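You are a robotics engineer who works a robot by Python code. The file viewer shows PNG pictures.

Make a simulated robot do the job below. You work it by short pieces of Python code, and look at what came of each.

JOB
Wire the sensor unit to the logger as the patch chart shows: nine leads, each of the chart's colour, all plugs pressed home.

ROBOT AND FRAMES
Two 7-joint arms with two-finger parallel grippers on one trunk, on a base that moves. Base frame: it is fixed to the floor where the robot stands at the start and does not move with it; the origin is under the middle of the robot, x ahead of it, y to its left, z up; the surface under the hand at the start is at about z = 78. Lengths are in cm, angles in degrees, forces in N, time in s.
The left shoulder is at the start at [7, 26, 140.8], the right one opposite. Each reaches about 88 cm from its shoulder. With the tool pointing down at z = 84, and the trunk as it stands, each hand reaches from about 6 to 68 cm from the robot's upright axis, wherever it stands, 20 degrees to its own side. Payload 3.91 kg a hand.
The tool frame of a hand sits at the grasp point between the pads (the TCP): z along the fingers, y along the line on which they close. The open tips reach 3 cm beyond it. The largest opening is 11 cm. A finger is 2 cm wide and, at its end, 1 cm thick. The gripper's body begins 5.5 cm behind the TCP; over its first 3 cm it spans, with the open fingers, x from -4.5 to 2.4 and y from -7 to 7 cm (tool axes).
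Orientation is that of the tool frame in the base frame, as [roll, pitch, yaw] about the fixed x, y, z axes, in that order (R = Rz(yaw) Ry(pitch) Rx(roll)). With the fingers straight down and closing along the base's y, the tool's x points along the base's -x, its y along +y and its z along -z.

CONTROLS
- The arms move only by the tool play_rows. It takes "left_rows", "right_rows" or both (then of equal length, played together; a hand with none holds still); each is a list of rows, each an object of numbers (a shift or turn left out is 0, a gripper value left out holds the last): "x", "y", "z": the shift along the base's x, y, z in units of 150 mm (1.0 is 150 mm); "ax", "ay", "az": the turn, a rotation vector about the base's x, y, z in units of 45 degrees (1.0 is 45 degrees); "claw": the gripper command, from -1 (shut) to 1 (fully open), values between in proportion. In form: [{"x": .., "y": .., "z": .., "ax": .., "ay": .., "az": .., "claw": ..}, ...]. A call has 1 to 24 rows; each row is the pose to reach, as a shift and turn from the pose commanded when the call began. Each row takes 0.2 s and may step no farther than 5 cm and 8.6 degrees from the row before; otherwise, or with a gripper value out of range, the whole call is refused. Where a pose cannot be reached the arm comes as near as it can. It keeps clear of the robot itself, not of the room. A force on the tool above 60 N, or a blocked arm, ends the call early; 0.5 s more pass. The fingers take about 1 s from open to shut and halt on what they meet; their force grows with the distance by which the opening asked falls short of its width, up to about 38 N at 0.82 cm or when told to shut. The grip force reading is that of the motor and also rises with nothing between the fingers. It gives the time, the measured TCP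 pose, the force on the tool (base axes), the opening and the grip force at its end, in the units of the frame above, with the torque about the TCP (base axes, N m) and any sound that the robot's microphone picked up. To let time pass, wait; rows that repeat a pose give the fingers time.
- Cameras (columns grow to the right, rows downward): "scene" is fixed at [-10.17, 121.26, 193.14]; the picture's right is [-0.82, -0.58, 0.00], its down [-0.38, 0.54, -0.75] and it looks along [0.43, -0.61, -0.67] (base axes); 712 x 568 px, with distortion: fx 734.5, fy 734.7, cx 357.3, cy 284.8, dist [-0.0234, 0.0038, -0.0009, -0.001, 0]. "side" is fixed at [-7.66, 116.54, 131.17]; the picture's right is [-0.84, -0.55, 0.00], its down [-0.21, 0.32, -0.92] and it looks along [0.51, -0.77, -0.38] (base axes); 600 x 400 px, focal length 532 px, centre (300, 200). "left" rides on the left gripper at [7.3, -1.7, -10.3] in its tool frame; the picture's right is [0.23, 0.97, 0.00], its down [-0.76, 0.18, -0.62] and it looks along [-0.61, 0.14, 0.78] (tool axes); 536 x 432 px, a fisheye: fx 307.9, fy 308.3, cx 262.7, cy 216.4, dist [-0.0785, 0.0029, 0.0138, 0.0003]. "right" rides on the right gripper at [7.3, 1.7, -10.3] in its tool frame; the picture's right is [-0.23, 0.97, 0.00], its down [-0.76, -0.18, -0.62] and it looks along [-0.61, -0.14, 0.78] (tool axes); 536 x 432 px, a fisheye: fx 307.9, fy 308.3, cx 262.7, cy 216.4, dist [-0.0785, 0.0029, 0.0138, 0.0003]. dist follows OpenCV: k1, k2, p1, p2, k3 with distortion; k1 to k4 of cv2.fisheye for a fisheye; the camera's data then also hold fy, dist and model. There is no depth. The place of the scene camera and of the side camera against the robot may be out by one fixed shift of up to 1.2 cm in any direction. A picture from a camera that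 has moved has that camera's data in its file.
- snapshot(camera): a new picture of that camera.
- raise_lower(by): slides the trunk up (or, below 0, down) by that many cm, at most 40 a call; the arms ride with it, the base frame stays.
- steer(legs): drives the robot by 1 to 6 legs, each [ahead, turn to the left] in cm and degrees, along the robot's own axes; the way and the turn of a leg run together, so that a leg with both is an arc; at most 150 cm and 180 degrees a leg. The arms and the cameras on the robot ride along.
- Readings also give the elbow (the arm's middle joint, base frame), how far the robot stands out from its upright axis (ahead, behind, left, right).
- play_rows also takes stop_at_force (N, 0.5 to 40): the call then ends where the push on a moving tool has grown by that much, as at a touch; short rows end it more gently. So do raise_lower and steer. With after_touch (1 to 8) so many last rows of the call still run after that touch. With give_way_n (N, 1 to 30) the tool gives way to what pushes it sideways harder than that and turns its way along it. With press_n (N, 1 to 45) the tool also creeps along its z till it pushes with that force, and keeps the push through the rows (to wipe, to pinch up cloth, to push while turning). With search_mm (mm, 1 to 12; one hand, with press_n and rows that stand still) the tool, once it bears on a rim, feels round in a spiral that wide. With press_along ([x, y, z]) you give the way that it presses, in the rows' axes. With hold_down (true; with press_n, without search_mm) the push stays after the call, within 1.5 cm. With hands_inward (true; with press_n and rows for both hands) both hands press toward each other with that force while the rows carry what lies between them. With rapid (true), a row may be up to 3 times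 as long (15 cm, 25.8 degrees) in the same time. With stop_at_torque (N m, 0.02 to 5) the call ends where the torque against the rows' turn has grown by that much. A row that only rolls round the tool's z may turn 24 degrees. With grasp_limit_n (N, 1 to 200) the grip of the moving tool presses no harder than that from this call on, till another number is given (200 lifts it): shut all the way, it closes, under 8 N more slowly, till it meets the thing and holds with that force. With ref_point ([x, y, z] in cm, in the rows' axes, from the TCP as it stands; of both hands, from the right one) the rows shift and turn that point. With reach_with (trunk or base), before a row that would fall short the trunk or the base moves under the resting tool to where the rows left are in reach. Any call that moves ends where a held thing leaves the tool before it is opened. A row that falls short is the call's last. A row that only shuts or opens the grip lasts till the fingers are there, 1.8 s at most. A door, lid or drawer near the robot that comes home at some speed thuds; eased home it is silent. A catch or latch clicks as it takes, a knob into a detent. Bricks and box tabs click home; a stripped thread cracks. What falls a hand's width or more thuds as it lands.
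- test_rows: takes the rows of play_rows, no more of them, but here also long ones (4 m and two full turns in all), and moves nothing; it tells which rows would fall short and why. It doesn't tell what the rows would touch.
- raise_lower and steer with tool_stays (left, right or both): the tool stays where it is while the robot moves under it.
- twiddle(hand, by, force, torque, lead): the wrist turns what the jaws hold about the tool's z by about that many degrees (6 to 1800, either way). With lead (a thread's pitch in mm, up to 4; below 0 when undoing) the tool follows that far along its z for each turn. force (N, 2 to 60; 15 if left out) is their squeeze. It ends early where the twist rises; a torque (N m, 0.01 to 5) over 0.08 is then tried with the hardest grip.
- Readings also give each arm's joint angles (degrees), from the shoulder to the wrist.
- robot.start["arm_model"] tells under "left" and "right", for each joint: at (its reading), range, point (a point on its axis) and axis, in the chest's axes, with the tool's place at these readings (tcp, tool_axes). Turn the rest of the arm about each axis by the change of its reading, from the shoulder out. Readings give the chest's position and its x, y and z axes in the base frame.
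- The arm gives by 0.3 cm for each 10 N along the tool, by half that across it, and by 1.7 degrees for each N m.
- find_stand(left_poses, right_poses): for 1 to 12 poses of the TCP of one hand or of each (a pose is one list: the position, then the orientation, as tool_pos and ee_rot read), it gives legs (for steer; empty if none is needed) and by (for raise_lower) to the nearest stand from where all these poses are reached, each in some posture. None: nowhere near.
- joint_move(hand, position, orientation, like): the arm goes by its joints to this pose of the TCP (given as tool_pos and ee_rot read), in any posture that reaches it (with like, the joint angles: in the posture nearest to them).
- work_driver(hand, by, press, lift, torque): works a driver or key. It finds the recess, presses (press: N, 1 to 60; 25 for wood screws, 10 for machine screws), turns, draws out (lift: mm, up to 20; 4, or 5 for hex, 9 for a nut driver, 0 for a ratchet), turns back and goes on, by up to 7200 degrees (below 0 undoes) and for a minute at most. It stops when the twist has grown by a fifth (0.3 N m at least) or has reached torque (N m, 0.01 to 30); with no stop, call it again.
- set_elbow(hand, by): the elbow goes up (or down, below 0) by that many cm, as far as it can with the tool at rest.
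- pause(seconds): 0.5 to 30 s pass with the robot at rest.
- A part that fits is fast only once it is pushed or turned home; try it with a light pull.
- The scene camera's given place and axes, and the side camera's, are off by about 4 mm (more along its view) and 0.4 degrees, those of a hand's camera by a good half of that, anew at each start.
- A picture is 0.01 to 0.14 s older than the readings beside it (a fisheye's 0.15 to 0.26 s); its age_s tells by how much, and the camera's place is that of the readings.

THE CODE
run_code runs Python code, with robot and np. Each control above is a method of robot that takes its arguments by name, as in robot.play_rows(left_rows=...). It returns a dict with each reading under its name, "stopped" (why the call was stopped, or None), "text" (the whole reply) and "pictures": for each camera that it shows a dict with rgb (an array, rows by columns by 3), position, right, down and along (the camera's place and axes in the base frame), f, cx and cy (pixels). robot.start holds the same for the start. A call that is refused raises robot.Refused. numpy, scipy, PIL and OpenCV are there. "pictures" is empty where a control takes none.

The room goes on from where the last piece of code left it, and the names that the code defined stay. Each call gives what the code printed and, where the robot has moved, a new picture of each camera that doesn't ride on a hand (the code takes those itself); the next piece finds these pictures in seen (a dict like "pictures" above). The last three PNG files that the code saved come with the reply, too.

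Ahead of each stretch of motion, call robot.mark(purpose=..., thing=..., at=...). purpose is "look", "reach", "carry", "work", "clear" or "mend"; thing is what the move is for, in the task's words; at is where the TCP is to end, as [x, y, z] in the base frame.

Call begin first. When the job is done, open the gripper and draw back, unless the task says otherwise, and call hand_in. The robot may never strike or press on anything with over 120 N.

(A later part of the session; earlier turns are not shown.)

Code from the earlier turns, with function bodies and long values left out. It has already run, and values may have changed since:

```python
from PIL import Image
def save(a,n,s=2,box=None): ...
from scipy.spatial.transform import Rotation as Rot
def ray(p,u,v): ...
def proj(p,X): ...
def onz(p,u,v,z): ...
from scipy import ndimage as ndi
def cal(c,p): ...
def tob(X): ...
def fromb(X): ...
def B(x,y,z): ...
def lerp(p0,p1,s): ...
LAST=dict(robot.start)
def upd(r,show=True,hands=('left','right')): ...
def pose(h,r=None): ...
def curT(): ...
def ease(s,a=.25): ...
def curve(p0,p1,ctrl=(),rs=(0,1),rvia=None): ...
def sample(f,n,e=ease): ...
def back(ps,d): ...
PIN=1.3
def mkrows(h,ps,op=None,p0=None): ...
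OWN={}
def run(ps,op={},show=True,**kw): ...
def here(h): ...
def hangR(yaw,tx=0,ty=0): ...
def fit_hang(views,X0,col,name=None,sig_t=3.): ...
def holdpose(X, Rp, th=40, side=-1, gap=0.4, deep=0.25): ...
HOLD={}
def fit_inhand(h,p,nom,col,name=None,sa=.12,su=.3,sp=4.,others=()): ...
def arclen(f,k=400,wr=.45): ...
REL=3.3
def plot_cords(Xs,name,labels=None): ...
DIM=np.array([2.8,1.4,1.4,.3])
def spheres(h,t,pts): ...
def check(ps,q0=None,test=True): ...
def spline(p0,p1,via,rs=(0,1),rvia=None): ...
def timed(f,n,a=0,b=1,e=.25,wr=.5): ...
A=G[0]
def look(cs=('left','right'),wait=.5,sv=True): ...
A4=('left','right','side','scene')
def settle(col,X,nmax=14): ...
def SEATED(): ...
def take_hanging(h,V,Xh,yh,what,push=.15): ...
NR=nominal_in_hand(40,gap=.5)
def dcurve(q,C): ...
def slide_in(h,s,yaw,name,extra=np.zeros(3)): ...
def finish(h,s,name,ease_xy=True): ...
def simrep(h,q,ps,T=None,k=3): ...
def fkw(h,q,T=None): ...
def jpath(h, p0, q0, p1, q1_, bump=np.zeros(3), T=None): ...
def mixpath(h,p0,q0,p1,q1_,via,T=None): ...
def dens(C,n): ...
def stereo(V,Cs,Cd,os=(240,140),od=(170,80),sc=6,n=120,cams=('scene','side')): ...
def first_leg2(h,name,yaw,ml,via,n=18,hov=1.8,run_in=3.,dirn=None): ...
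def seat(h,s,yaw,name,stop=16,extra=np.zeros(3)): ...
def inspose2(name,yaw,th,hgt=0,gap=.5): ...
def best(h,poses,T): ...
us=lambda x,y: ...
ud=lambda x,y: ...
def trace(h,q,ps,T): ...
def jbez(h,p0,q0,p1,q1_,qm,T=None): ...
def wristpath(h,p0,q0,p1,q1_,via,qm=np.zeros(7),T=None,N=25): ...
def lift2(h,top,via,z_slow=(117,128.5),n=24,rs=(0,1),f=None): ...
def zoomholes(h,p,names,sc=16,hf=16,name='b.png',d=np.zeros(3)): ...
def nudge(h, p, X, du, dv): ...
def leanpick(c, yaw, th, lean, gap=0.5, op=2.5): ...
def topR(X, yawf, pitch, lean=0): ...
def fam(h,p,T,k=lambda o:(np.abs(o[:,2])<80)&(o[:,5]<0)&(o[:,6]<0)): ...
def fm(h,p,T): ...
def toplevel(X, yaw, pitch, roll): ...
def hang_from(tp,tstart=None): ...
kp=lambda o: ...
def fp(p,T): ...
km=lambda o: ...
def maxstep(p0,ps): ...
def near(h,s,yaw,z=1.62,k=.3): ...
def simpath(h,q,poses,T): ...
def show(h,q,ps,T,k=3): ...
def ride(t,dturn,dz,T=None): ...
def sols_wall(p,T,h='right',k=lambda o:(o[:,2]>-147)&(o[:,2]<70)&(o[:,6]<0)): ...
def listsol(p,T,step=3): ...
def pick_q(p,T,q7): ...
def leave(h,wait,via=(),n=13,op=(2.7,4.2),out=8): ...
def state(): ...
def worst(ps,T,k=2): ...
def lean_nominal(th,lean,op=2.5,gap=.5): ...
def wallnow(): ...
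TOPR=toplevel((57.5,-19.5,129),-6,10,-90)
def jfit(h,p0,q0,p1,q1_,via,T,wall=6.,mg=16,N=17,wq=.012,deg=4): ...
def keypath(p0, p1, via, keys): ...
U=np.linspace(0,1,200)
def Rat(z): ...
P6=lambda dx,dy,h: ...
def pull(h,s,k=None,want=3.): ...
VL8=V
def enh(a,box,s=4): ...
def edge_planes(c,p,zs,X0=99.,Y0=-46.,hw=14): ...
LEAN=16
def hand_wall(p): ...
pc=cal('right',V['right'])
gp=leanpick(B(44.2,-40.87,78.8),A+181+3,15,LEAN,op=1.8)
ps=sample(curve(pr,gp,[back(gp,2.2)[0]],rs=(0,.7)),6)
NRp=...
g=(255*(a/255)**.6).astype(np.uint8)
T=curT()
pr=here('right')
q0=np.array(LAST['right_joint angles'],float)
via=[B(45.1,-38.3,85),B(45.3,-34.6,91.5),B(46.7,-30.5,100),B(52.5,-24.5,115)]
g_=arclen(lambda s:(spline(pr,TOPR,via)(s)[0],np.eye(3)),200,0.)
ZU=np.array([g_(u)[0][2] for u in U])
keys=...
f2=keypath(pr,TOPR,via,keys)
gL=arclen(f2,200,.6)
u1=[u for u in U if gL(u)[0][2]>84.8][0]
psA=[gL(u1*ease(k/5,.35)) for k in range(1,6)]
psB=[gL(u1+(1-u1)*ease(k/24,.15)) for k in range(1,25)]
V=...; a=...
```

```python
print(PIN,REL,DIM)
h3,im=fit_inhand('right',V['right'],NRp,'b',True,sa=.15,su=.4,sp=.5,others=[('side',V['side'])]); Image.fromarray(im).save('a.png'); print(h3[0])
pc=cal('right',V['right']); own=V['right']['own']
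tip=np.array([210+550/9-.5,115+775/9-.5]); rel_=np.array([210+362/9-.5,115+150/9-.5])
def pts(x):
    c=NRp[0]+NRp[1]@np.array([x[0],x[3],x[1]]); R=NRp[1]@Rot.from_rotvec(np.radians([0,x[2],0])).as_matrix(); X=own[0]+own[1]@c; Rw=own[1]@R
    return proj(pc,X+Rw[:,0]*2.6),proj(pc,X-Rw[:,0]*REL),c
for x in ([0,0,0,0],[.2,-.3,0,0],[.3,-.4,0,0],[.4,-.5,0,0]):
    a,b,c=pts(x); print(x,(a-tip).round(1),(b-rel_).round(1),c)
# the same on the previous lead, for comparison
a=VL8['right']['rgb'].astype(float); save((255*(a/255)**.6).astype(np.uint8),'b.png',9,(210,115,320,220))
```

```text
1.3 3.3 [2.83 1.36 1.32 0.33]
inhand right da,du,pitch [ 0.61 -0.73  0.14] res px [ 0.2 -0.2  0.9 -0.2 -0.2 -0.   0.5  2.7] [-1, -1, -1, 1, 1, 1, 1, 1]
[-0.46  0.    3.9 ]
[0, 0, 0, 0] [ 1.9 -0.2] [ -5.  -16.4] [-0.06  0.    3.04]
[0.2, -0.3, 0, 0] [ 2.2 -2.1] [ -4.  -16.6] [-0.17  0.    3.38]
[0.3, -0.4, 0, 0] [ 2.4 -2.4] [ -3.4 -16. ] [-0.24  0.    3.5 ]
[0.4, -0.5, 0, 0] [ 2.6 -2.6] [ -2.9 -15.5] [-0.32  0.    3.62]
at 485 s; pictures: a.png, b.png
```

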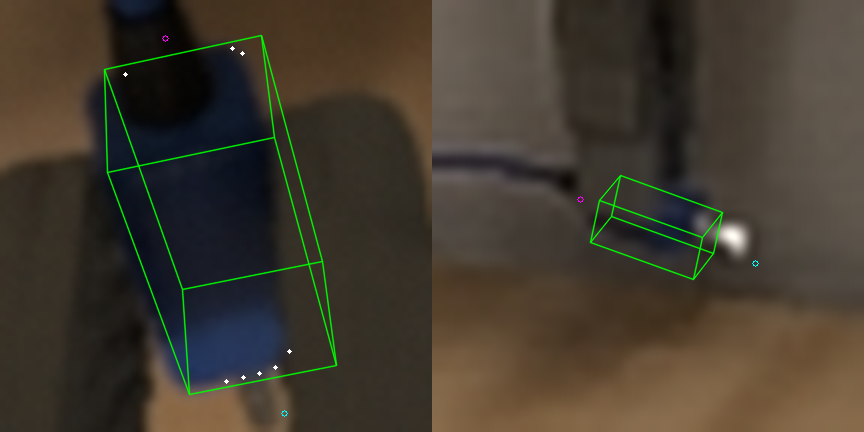

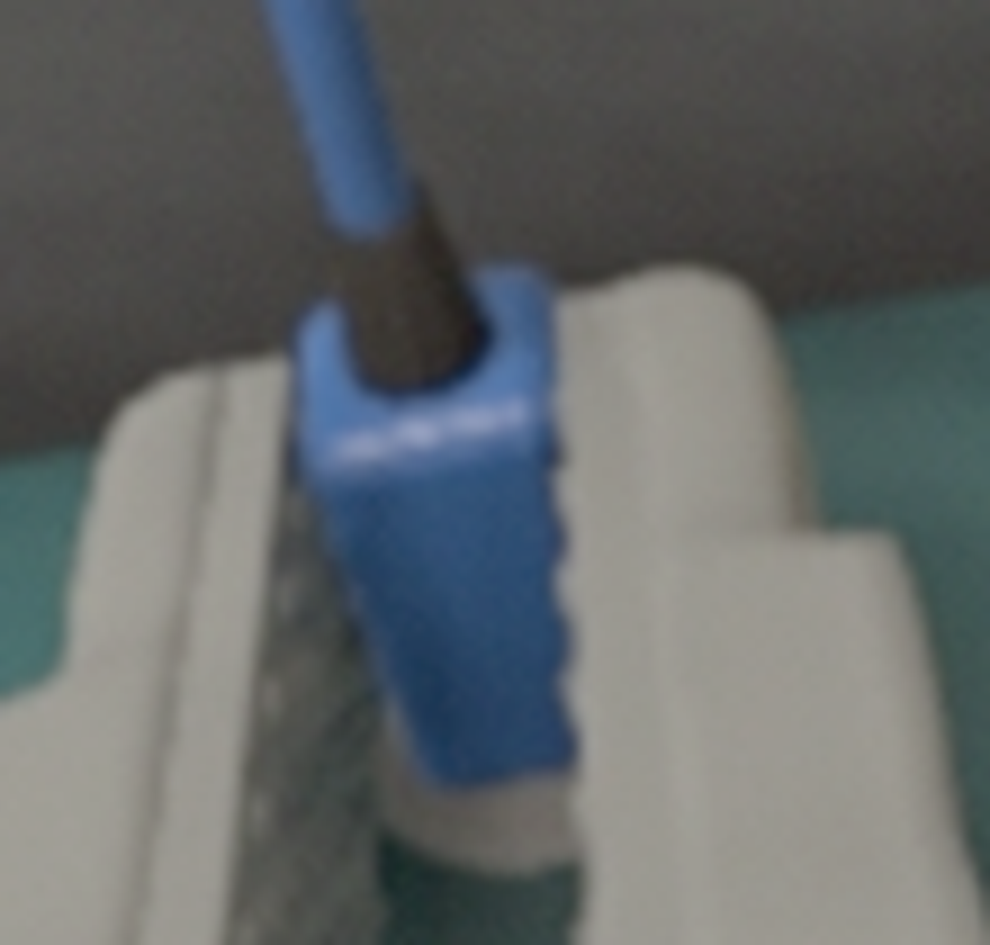

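```python
HOLD['right']=(NRp[0]+NRp[1]@np.array([.1,0,-.22]),NRp[1]); H3=HOLD['right']
if check({'right':psB}) or True:
    o=simpath('right',np.array(LAST['right_joint angles'],float),psB,curT()); print([round(float((lambda sp:(sp[:,1]-sp[:,3]).min()+46)(spheres('right',t,x[2]))),1) for t,x in zip(psB,o)])
    txt=robot.test_rows(right_rows=mkrows('right',psB))['text']
    if txt.strip()=='every row is in reach':
        r=run({'right':psB}); state()
        settle('b',B(60.2,-26.6,87.5),16)
        upd(robot.pause(seconds=3),False); OWN.clear(); V=look(A4,wait=0)
        X,yh,tl=fit_hang([('left',V['left']),('side',V['side']),('scene',V['scene'])],B(60.2,-26.6,87.5),'b','a.png')
```

```text
sim right 24 q [ 27.  -2. -34. 116.  15. -40. -89.] err 0.0 marg 15 elb [ 17. -22. 105.] wall 2 chart 31 low 92
arm gap 14.4 at row 23
test: every row is in reach steps True
[1.8, 1.8, 2.3, 3.1, 4.0, 5.0, 6.2, 7.0, 7.7, 8.4, 8.2, 7.0, 6.6, 7.0, 8.0, 9.2, 10.4, 11.7, 13.0, 14.4, 16.0, 17.1, 17.6, 17.7]
t 490.1 stopped None chest [  4.16  10.78 137.18]
  right posB [ 57.54 -19.46 128.99] rot [-80.0, 0.2, -88.0] F [-0.1, 0.3, -0.4] open 1.27 gf 37.7 q [ 27.  -1. -35. 116.  18. -41. -89.] elbB [ 17. -22. 105.]
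  extra {"right joints allow a turn about the tool's z of": [50.0, -90.0]}
chest [  4.2  10.8 137.2] heading -27.4 | right q [ 27.  -1. -35. 116.  18. -41. -89.] elbow [ 17. -22. 105.] j5 [ 34. -17. 120.] wall arm 17.5 hand 17.8
490.8 [-11.6  -1.6] 492.3 [-12.5  -4.8] 493.5 [-6.9 -2.1] 494.5 [-4.4 -0.6] 495.9 [-2.4 -0.1] 496.7 [-2.  -0.1] 497.2 [-2.   0.2] 
hang [ 60.65 -25.97  87.52] yawB 78.2 tilt [ 0.79 -1.47] off [-0.01 -0.    0.1  -0.06  0.13  0.04] cost 1.2
at 500 s; pictures: scene, side, l.png, r.png, a.png
```

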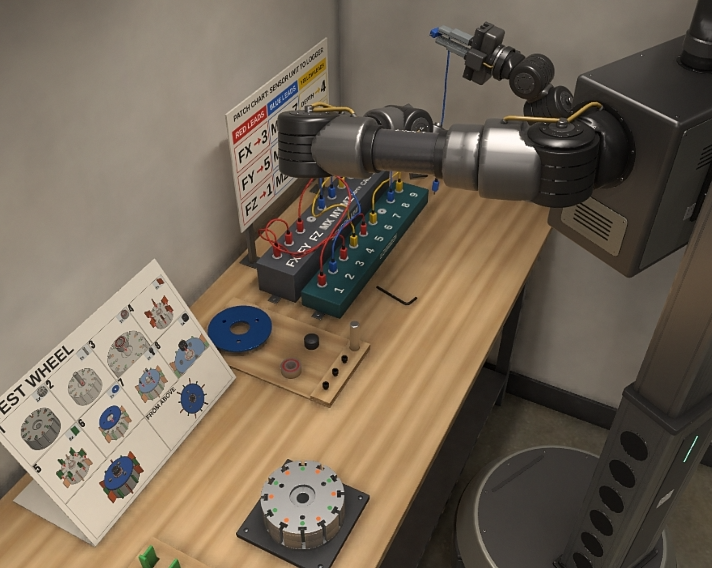

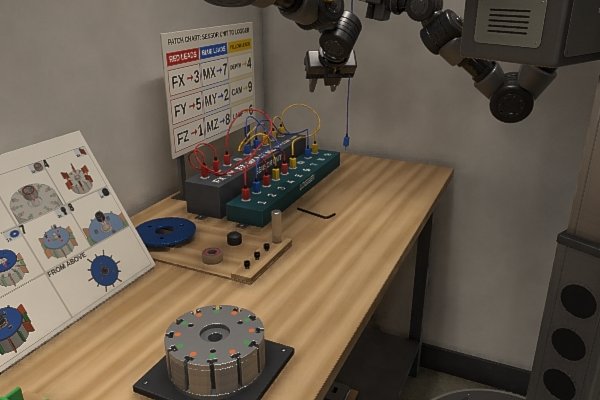

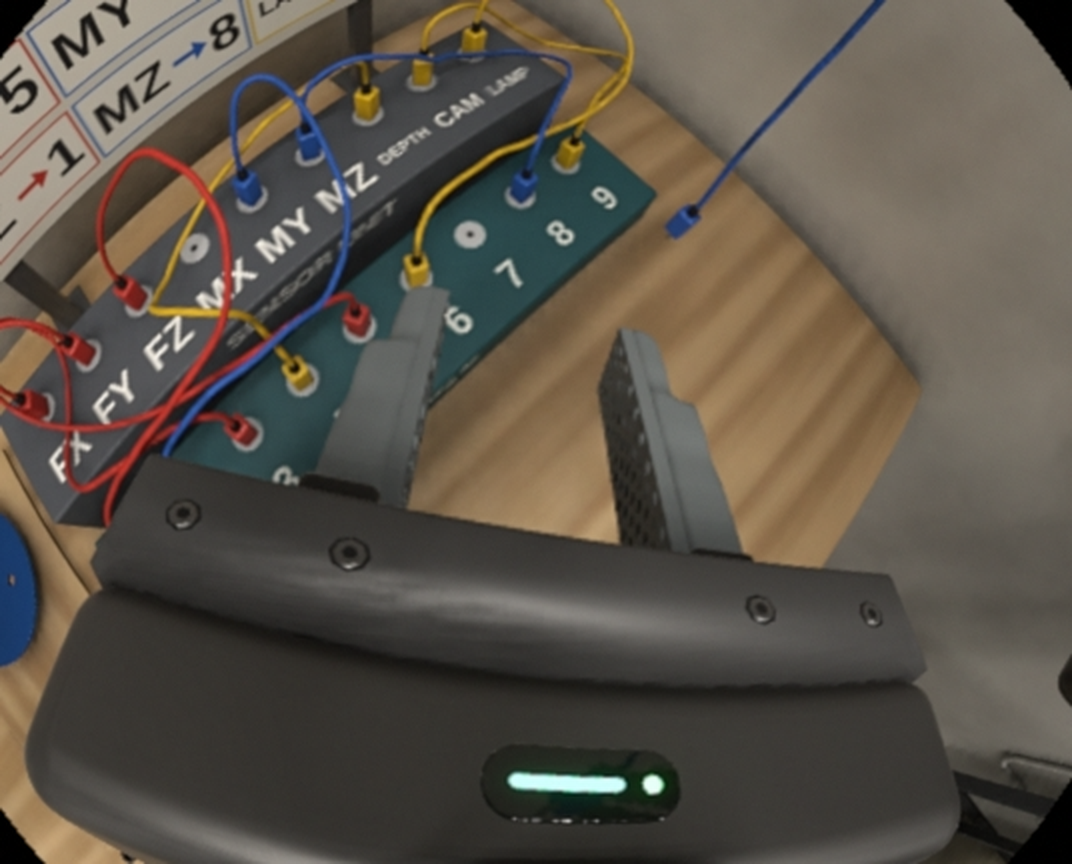

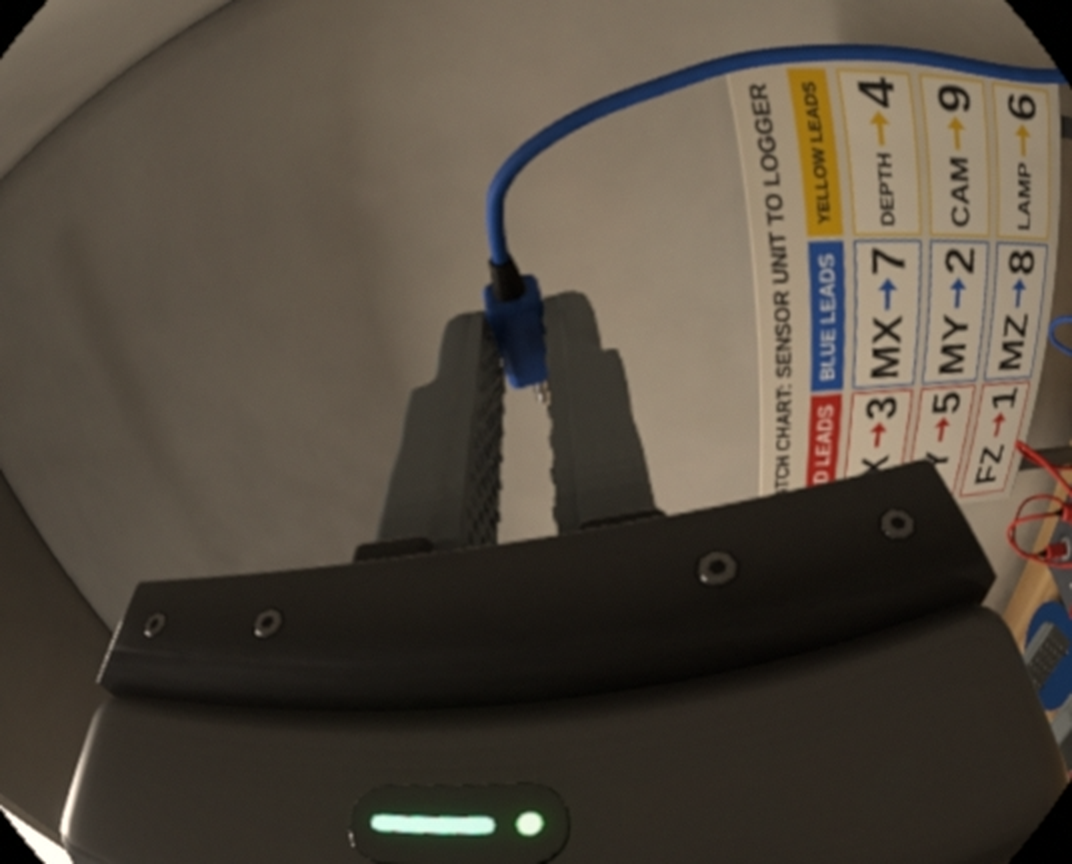

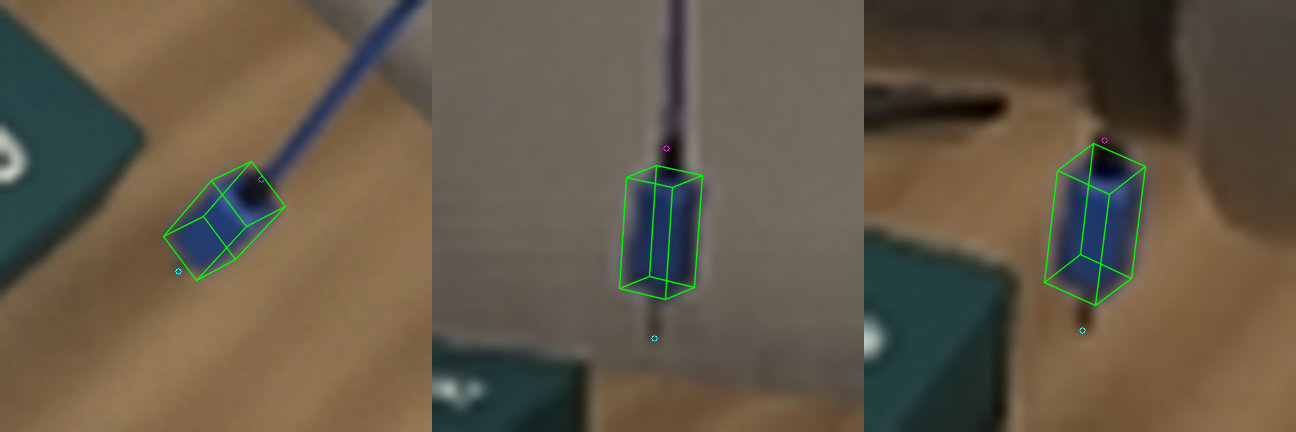

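```python
VW=V; XH=X.copy(); pl=here('left')
gg=holdpose(XH,hangR(A-94),gap=.5); pre=back(gg,5); pre=(pre[0]+fromb([-.5,0,0]),pre[1])
ps_=timed(spline(pl,pre,[B(58,-9,101.3),B(59,-15.5,95.8)]),12,e=.28)
if check({'left':ps_}):
    robot.mark(purpose='reach',thing='free plug of the blue MX lead',at=gg[0].tolist())
    r=run({'left':ps_}); V=look(A4)
    X,yh,tl=fit_hang([('left',V['left']),('side',V['side'])],XH,'b','a.png')
```

```text
sim left 12 q [  69.   12. -111.   61.  -10.    8. -105.] err 0.0 marg 21 elb [ 55.  19. 123.] wall 23 chart 23 low 97
arm gap 12.3 at row 5
test: every row is in reach steps True
t 503.0 stopped None chest [  4.14  10.76 137.15]
  left posB [ 60.42 -20.15  92.45] rot [180.0, -50.2, -85.5] F [0.0, 0.4, 0.3] open 4.21 gf 0.1 q [  68.   12. -111.   61.  -10.    7. -105.] elbB [ 56.  19. 122.]
  extra {"left joints allow a turn about the tool's z of": [90.0, -360.0]}
hang [ 60.68 -25.84  87.55] yawB -8.8 tilt [-6.72 -1.2 ] off [-0.    0.    0.24 -0.06] cost 4.2
at 504 s; pictures: scene, side, l.png, r.png, a.png
```

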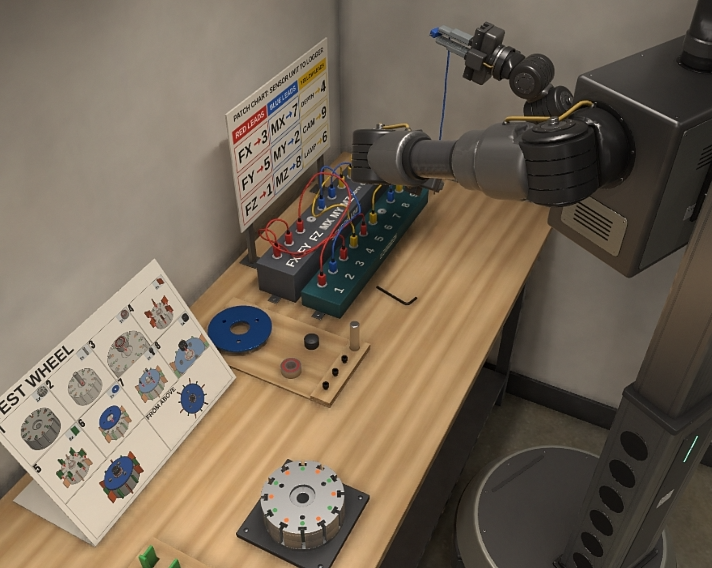

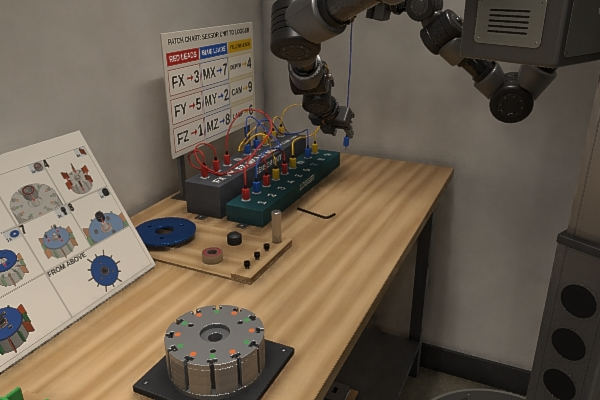

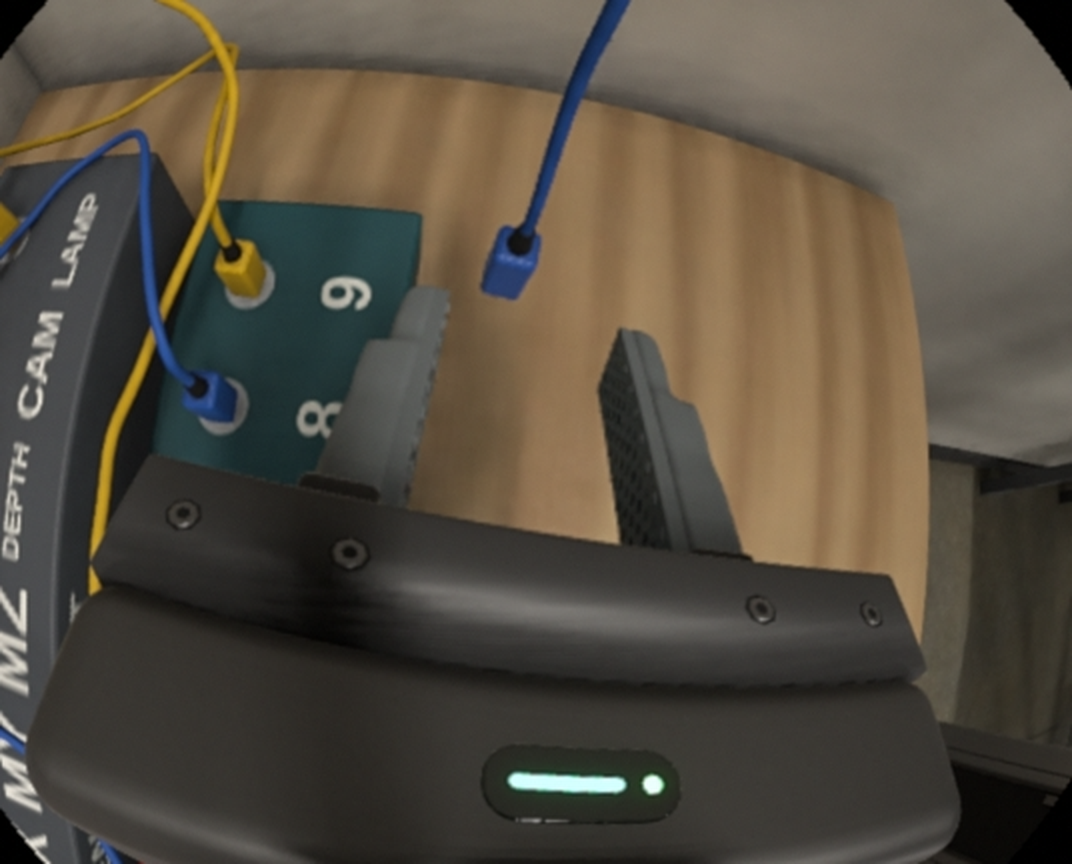

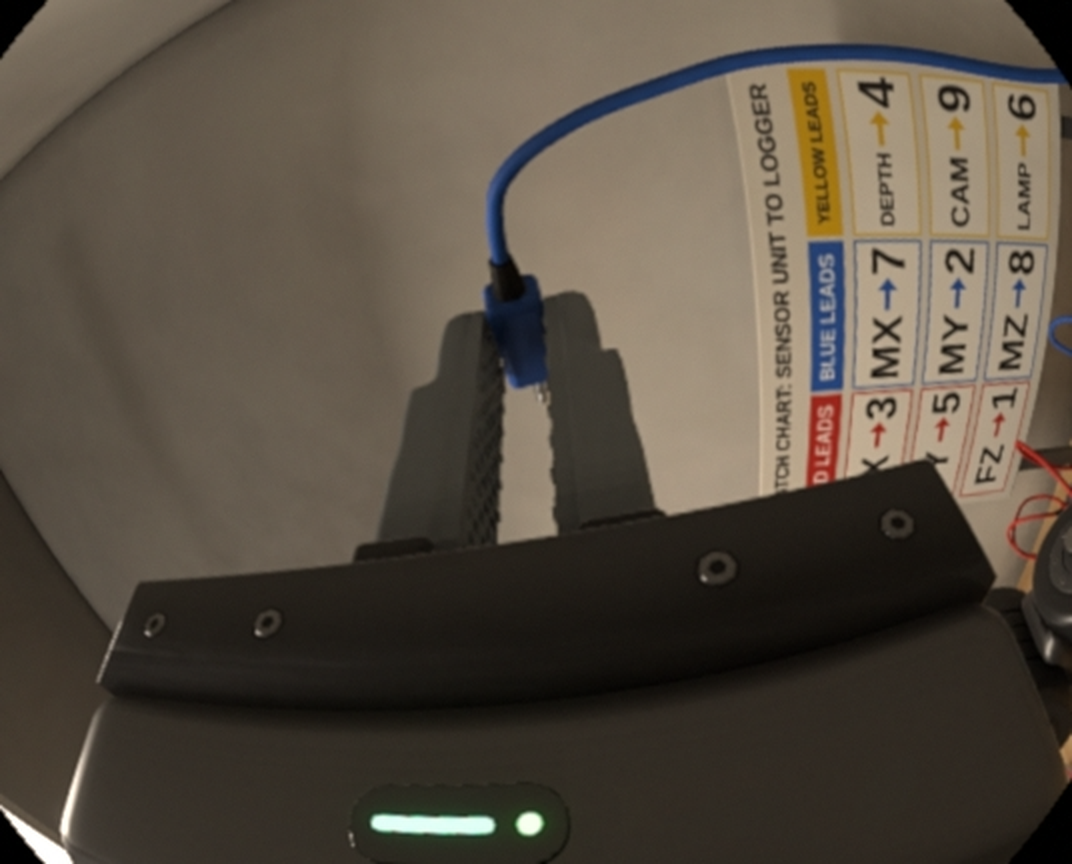

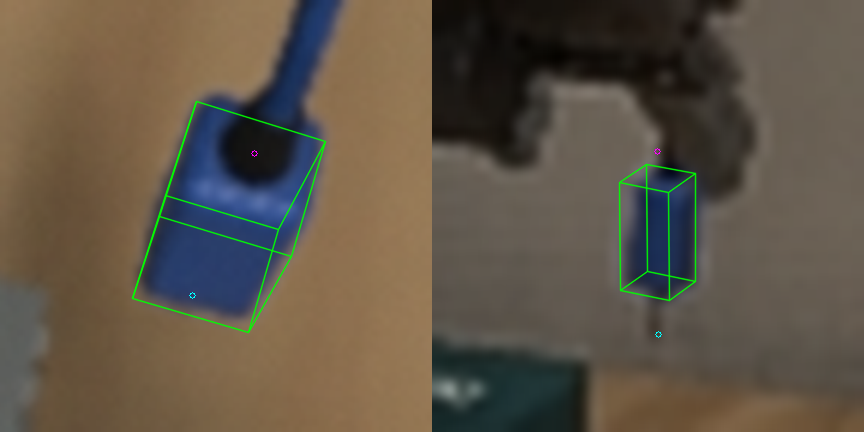

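```python
X,yh,tl=fit_hang([('left',V['left']),('side',VW['side']),('scene',VW['scene'])],XH,'b','a.png',sig_t=.8)
yg=((yh-A+45)%90-45)-90; yg=max(yg+1.5,-98); print(yg,tob(X))
if np.linalg.norm(X-XH)<.5 and -102<yg<-84:
    r=take_hanging('left',V,X,A+yg,'free plug of the blue MX lead',push=.1)
    V=look(A4)
    HOLD['left'],im=fit_inhand('left',V['left'],NR,'b',True,sp=.5,others=[('side',V['side'])]); HL3=HOLD['left']
    Image.fromarray(im).save('b.png')
```

```text
hang [ 60.65 -25.97  87.3 ] yawB -9.6 tilt [-3.79 -0.48] off [-0.    0.    0.11 -0.4   0.16 -0.27] cost 8.3
-98 [ 60.65 -25.97  87.3 ]
t 505.7 stopped None chest [  4.14  10.76 137.15]
  left posB [ 61.22 -24.2   89.02] rot [-179.9, -50.0, -89.9] F [-0.5, -0.5, -0.1] open 1.3 gf 38.0 q [  64.   -2. -114.   33.   -9.   25. -108.] elbB [ 50.  12. 119.]
  extra {'left_mean force': [-0.02, 0.09, -0.07], 'right_mean force': [-0.36, -0.05, -0.05], "left joints allow a turn about the tool's z of": [90.0, -320.0]}
inhand left da,du,pitch [ 0.12 -0.09  0.51] res px [ 0.4  0.1  0.1 -0.1  0.2  0.   0.2  0.4] [-1, -1, -1, 1, 1, 1, 1, 1]
at 506 s; pictures: scene, side, l.png, r.png, b.png
```

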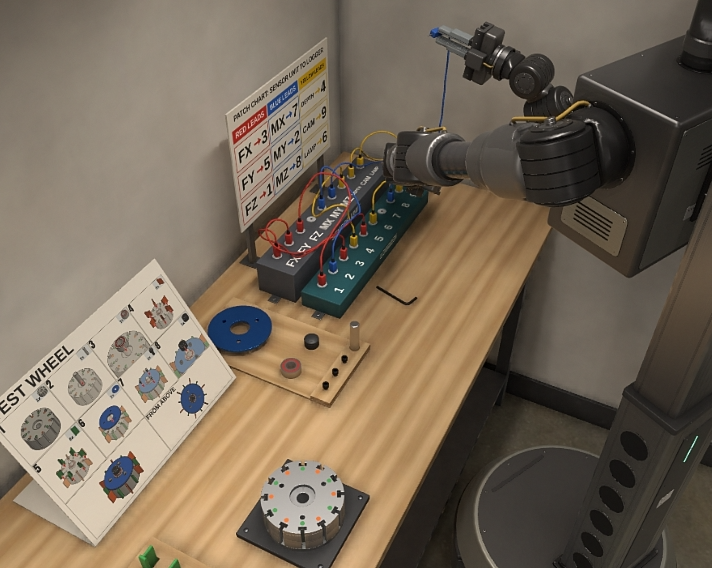

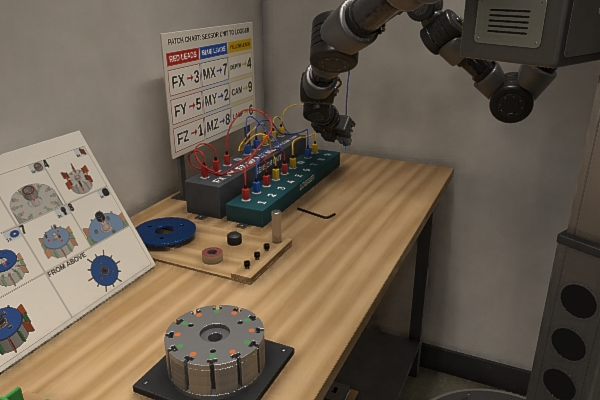

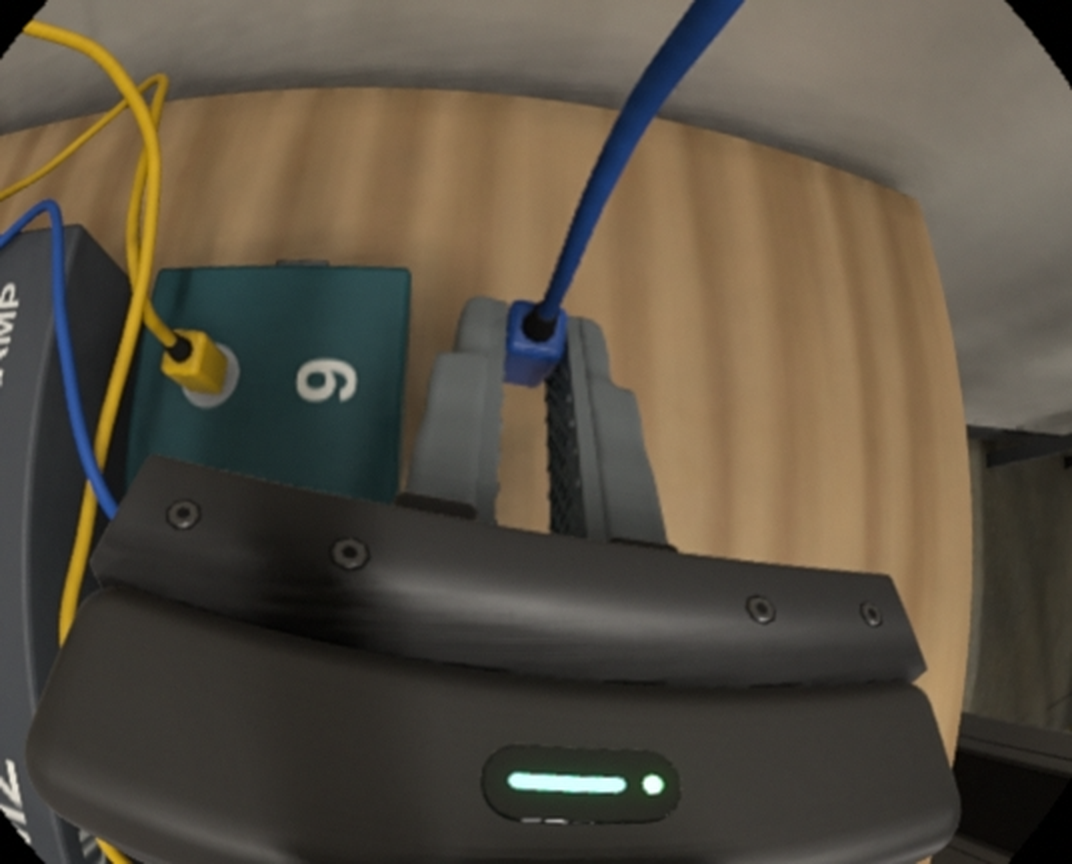

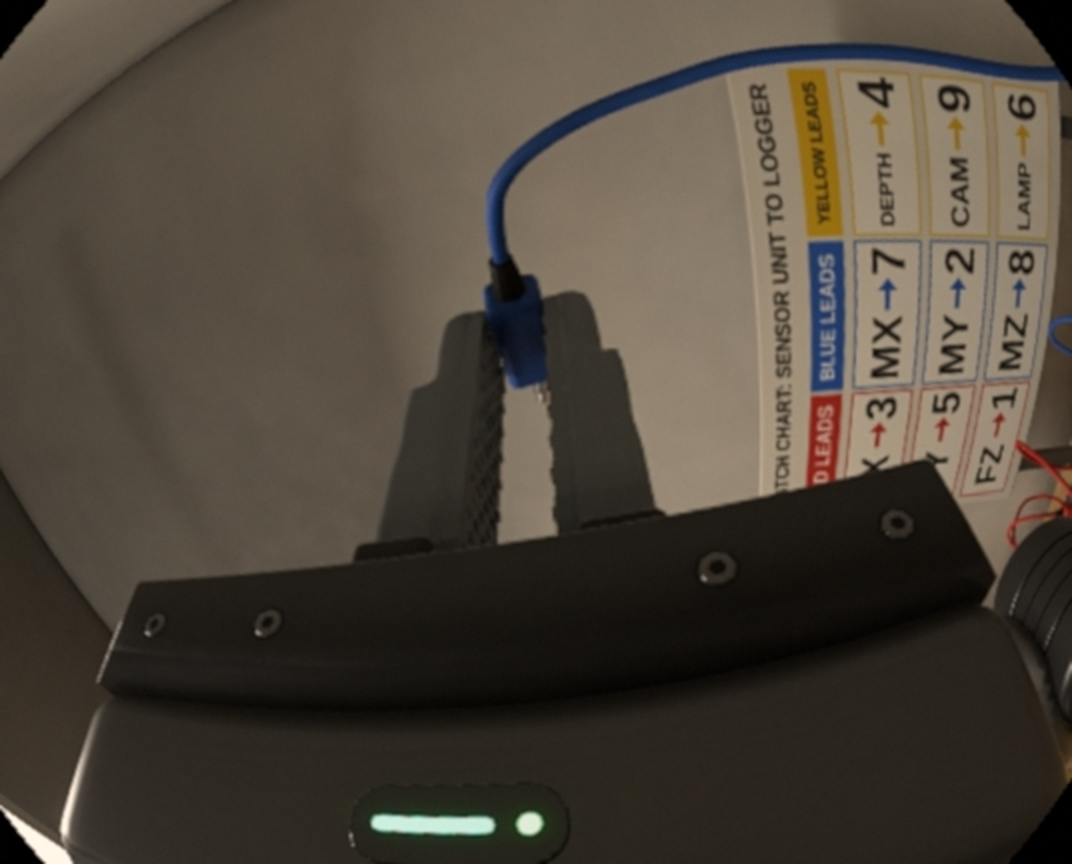

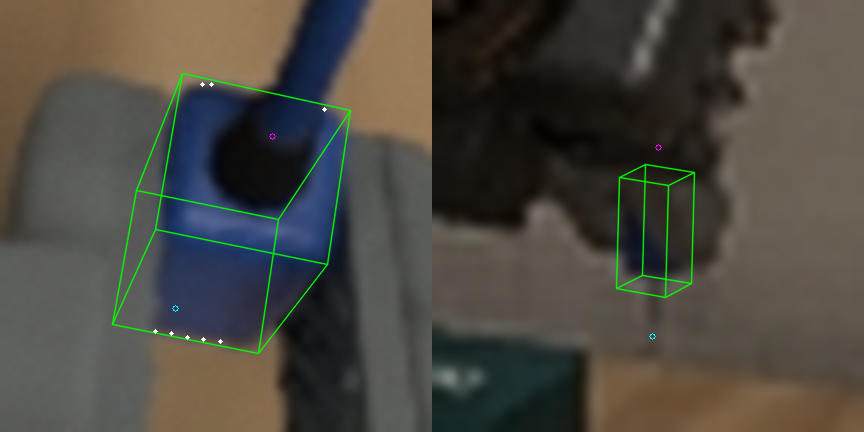

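```python
save(V['scene']['rgb'],'a.png',6,(240,140,410,300)); save(V['side']['rgb'],'b.png',6,(170,80,340,210)); save(VW['left']['rgb'],'c.png',5,(0,10,240,270))
```

```text
at 506 s; pictures: a.png, b.png, c.png
```

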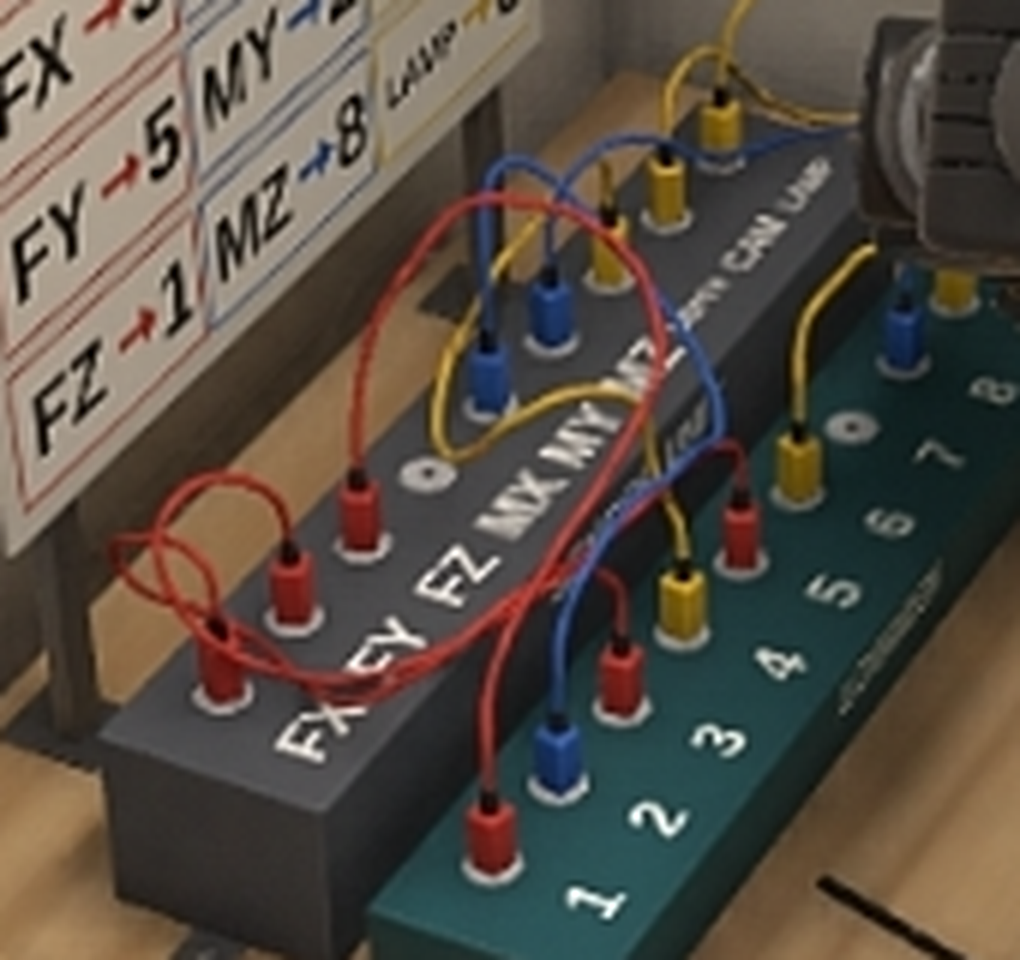

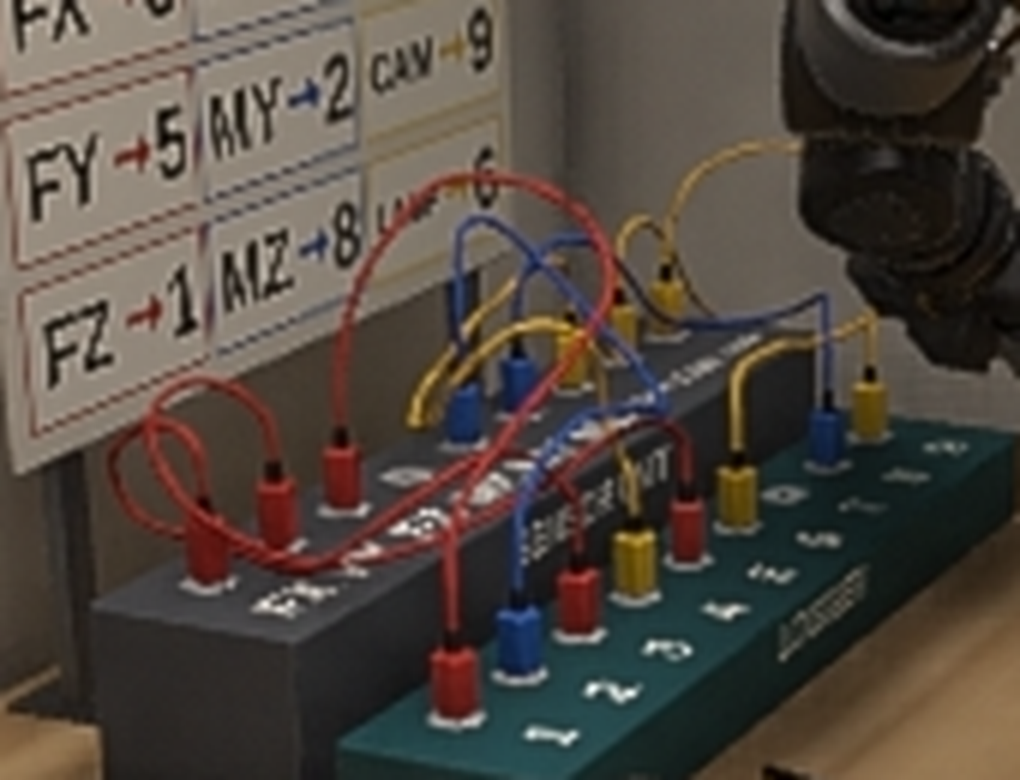

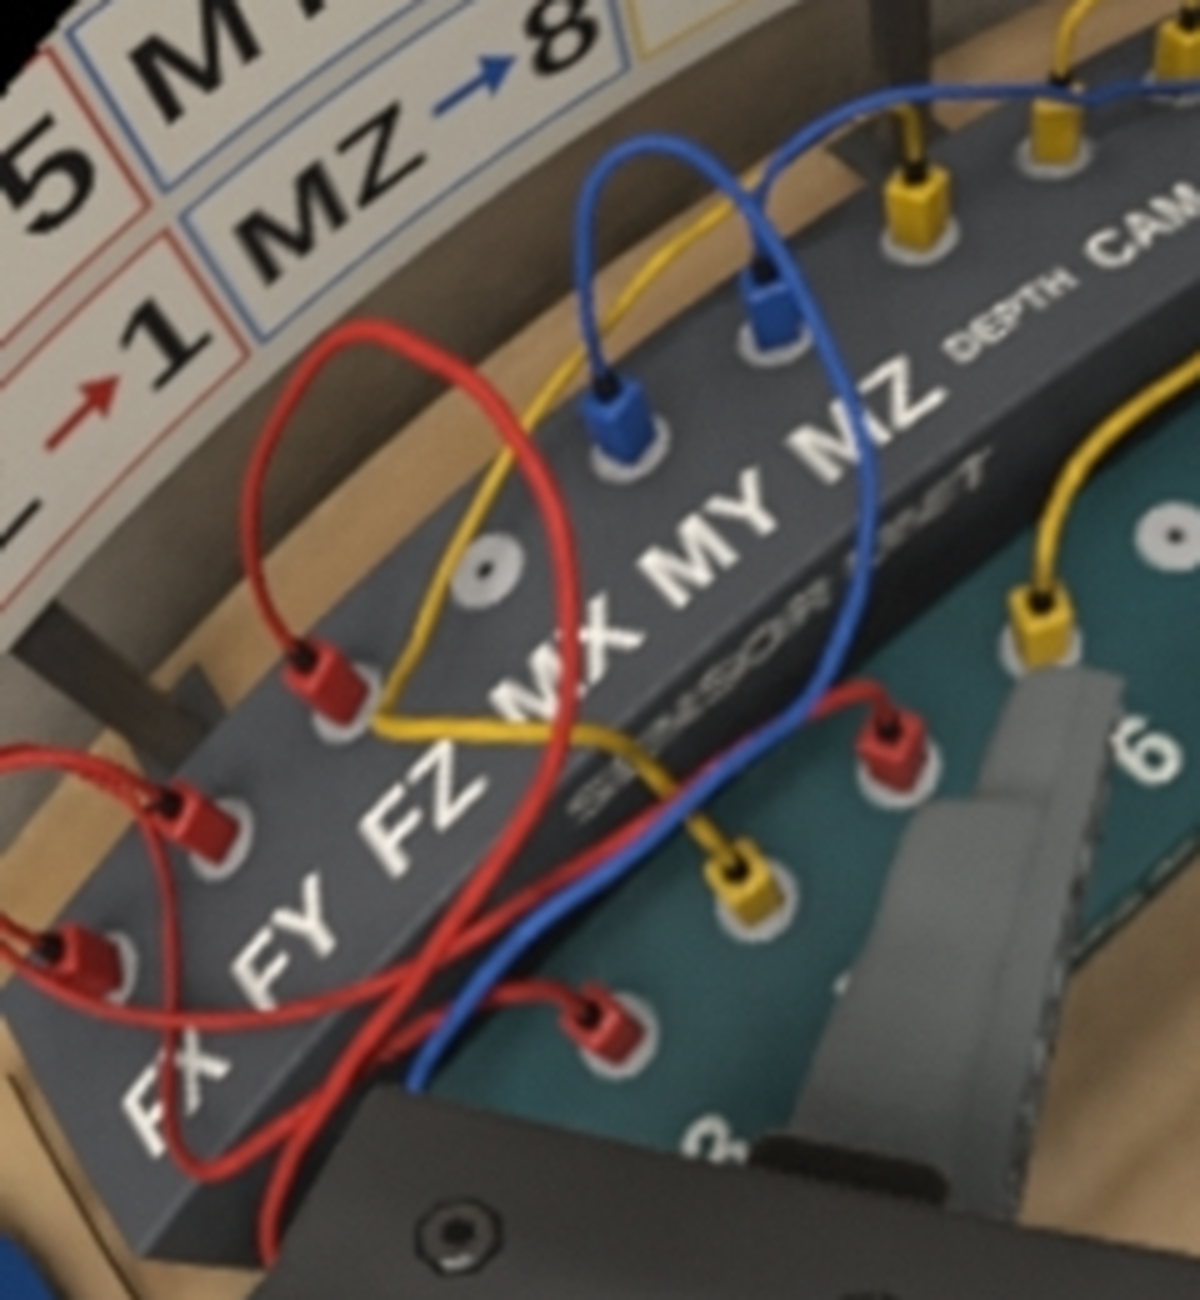

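```python
VV={'scene':V['scene'],'side':V['side'],'left':VW['left']}
def stereo2(Cs,Cl,n=120):
    a=(dens(Cs,n)+.5)/6-.5+(240,140); b=(dens(Cl,n)+.5)/5-.5+(0,10); pa,pb=cal('scene',VV['scene']),cal('left',VV['left'])
    ra=[ray(pa,*q) for q in a]; rb=[ray(pb,*q) for q in b]; oa,ob=ra[0][0],rb[0][0]; Da=np.array([r[1] for r in ra]); Db=np.array([r[1] for r in rb])
    N=np.cross(Da[:,None],Db[None]); D=np.abs(N@(ob-oa))/np.linalg.norm(N,axis=2); C=np.full((n+1,n+1),1e9); C[0,0]=0
    for i in range(n):
        for j in range(n): C[i+1,j+1]=D[i,j]**2+min(C[i,j],C[i,j+1]+.01,C[i+1,j]+.01)
    i=j=n; out=[]
    while i>0 and j>0:
        t=np.linalg.lstsq(np.c_[Da[i-1],-Db[j-1]],ob-oa,rcond=None)[0]; out.append((oa+Da[i-1]*t[0]+ob+Db[j-1]*t[1])/2)
        k=np.argmin([C[i-1,j-1],C[i-1,j]+.01,C[i,j-1]+.01]); i,j=[(i-1,j-1),(i-1,j),(i,j-1)][k]
    X=ndi.gaussian_filter1d(np.array(out[::-1]),2,axis=0,mode='nearest'); return dens(X[::4],21)
Cy=stereo2(np.array([(545,215),(500,270),(460,335),(438,400),(440,445),(455,458),(490,438),(540,405),(590,388),(630,398),(650,440),(672,505),(684,560)],float),np.array([(735,200),(650,275),(570,365),(510,450),(450,560),(410,660),(380,718),(430,730),(520,730),(600,738),(650,775),(700,825),(738,865)],float))
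Cr=stereo2(np.array([(358,470),(358,390),(380,310),(430,235),(480,202),(540,203),(610,235),(655,295),(660,370),(630,440),(580,520),(520,610),(490,690)],float),np.array([(300,655),(258,590),(248,500),(275,410),(325,345),(365,325),(450,365),(530,450),(565,560),(568,700),(530,810),(440,950),(340,1090),(280,1190)],float))
Cb=stereo2(np.array([(487,345),(487,260),(490,180),(520,158),(560,180),(620,250),(680,320),(715,385),(712,440),(660,485),(600,545),(565,615)],float),np.array([(605,380),(583,290),(585,200),(615,155),(655,142),(720,170),(780,260),(840,380),(870,490),(855,610),(810,705),(700,795),(600,875),(510,950),(440,1045)],float))
for n_,C in (('yellow',Cy),('red',Cr),('blue',Cb)): print(n_,tob(C).round(1).tolist())
plot_cords([Cr,Cy,Cb],'a.png',['red','yellow','blue'])
```

```text
yellow [[82.1, -10.1, 93.3], [82.4, -8.7, 92.6], [82.8, -7.3, 91.8], [83.0, -5.9, 90.9], [83.1, -4.4, 90.2], [82.7, -2.8, 89.8], [82.2, -1.3, 89.6], [81.4, 0.2, 89.4], [80.3, 1.4, 89.6], [79.3, 2.5, 90.3], [78.3, 3.4, 91.3], [77.2, 3.8, 92.5], [76.1, 3.6, 93.7], [74.9, 3.3, 94.8], [73.6, 2.5, 95.4], [72.6, 1.3, 94.9], [72.2, 0.4, 93.5], [71.9, 0.0, 92.0], [71.5, -0.1, 90.3], [71.1, -0.3, 88.7], [70.8, -0.4, 87.1]]
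red [[82.2, 4.8, 90.5], [82.3, 4.6, 92.3], [82.3, 4.1, 94.1], [82.2, 3.4, 95.8], [81.8, 2.4, 97.4], [81.1, 1.4, 98.8], [80.4, 0.1, 99.8], [79.1, -1.1, 100.1], [77.3, -1.4, 100.4], [75.5, -1.6, 100.1], [73.8, -1.4, 99.5], [72.2, -0.7, 98.7], [71.1, 0.4, 97.7], [70.5, 2.0, 96.9], [70.4, 3.5, 96.0], [70.6, 5.0, 94.9], [70.9, 6.5, 93.9], [71.3, 8.0, 92.9], [71.7, 9.4, 91.7], [71.8, 11.1, 91.0], [71.8, 12.7, 90.1]]
blue [[82.3, -5.6, 89.9], [81.9, -5.6, 91.7], [82.4, -5.9, 93.5], [82.9, -6.6, 95.1], [82.8, -7.8, 96.5], [81.8, -9.2, 96.3], [80.5, -9.7, 95.1], [79.1, -9.7, 93.8], [77.7, -9.5, 92.7], [76.2, -9.1, 91.7], [74.6, -8.5, 91.0], [73.2, -7.4, 90.4], [72.1, -6.0, 89.8], [71.4, -4.5, 89.4], [70.7, -3.0, 90.4], [70.8, -1.2, 90.4], [70.9, 0.7, 90.8], [70.9, 2.4, 91.3], [71.2, 4.2, 91.0], [71.3, 6.0, 90.6], [71.5, 7.5, 89.6]]
at 506 s; pictures: a.png
```

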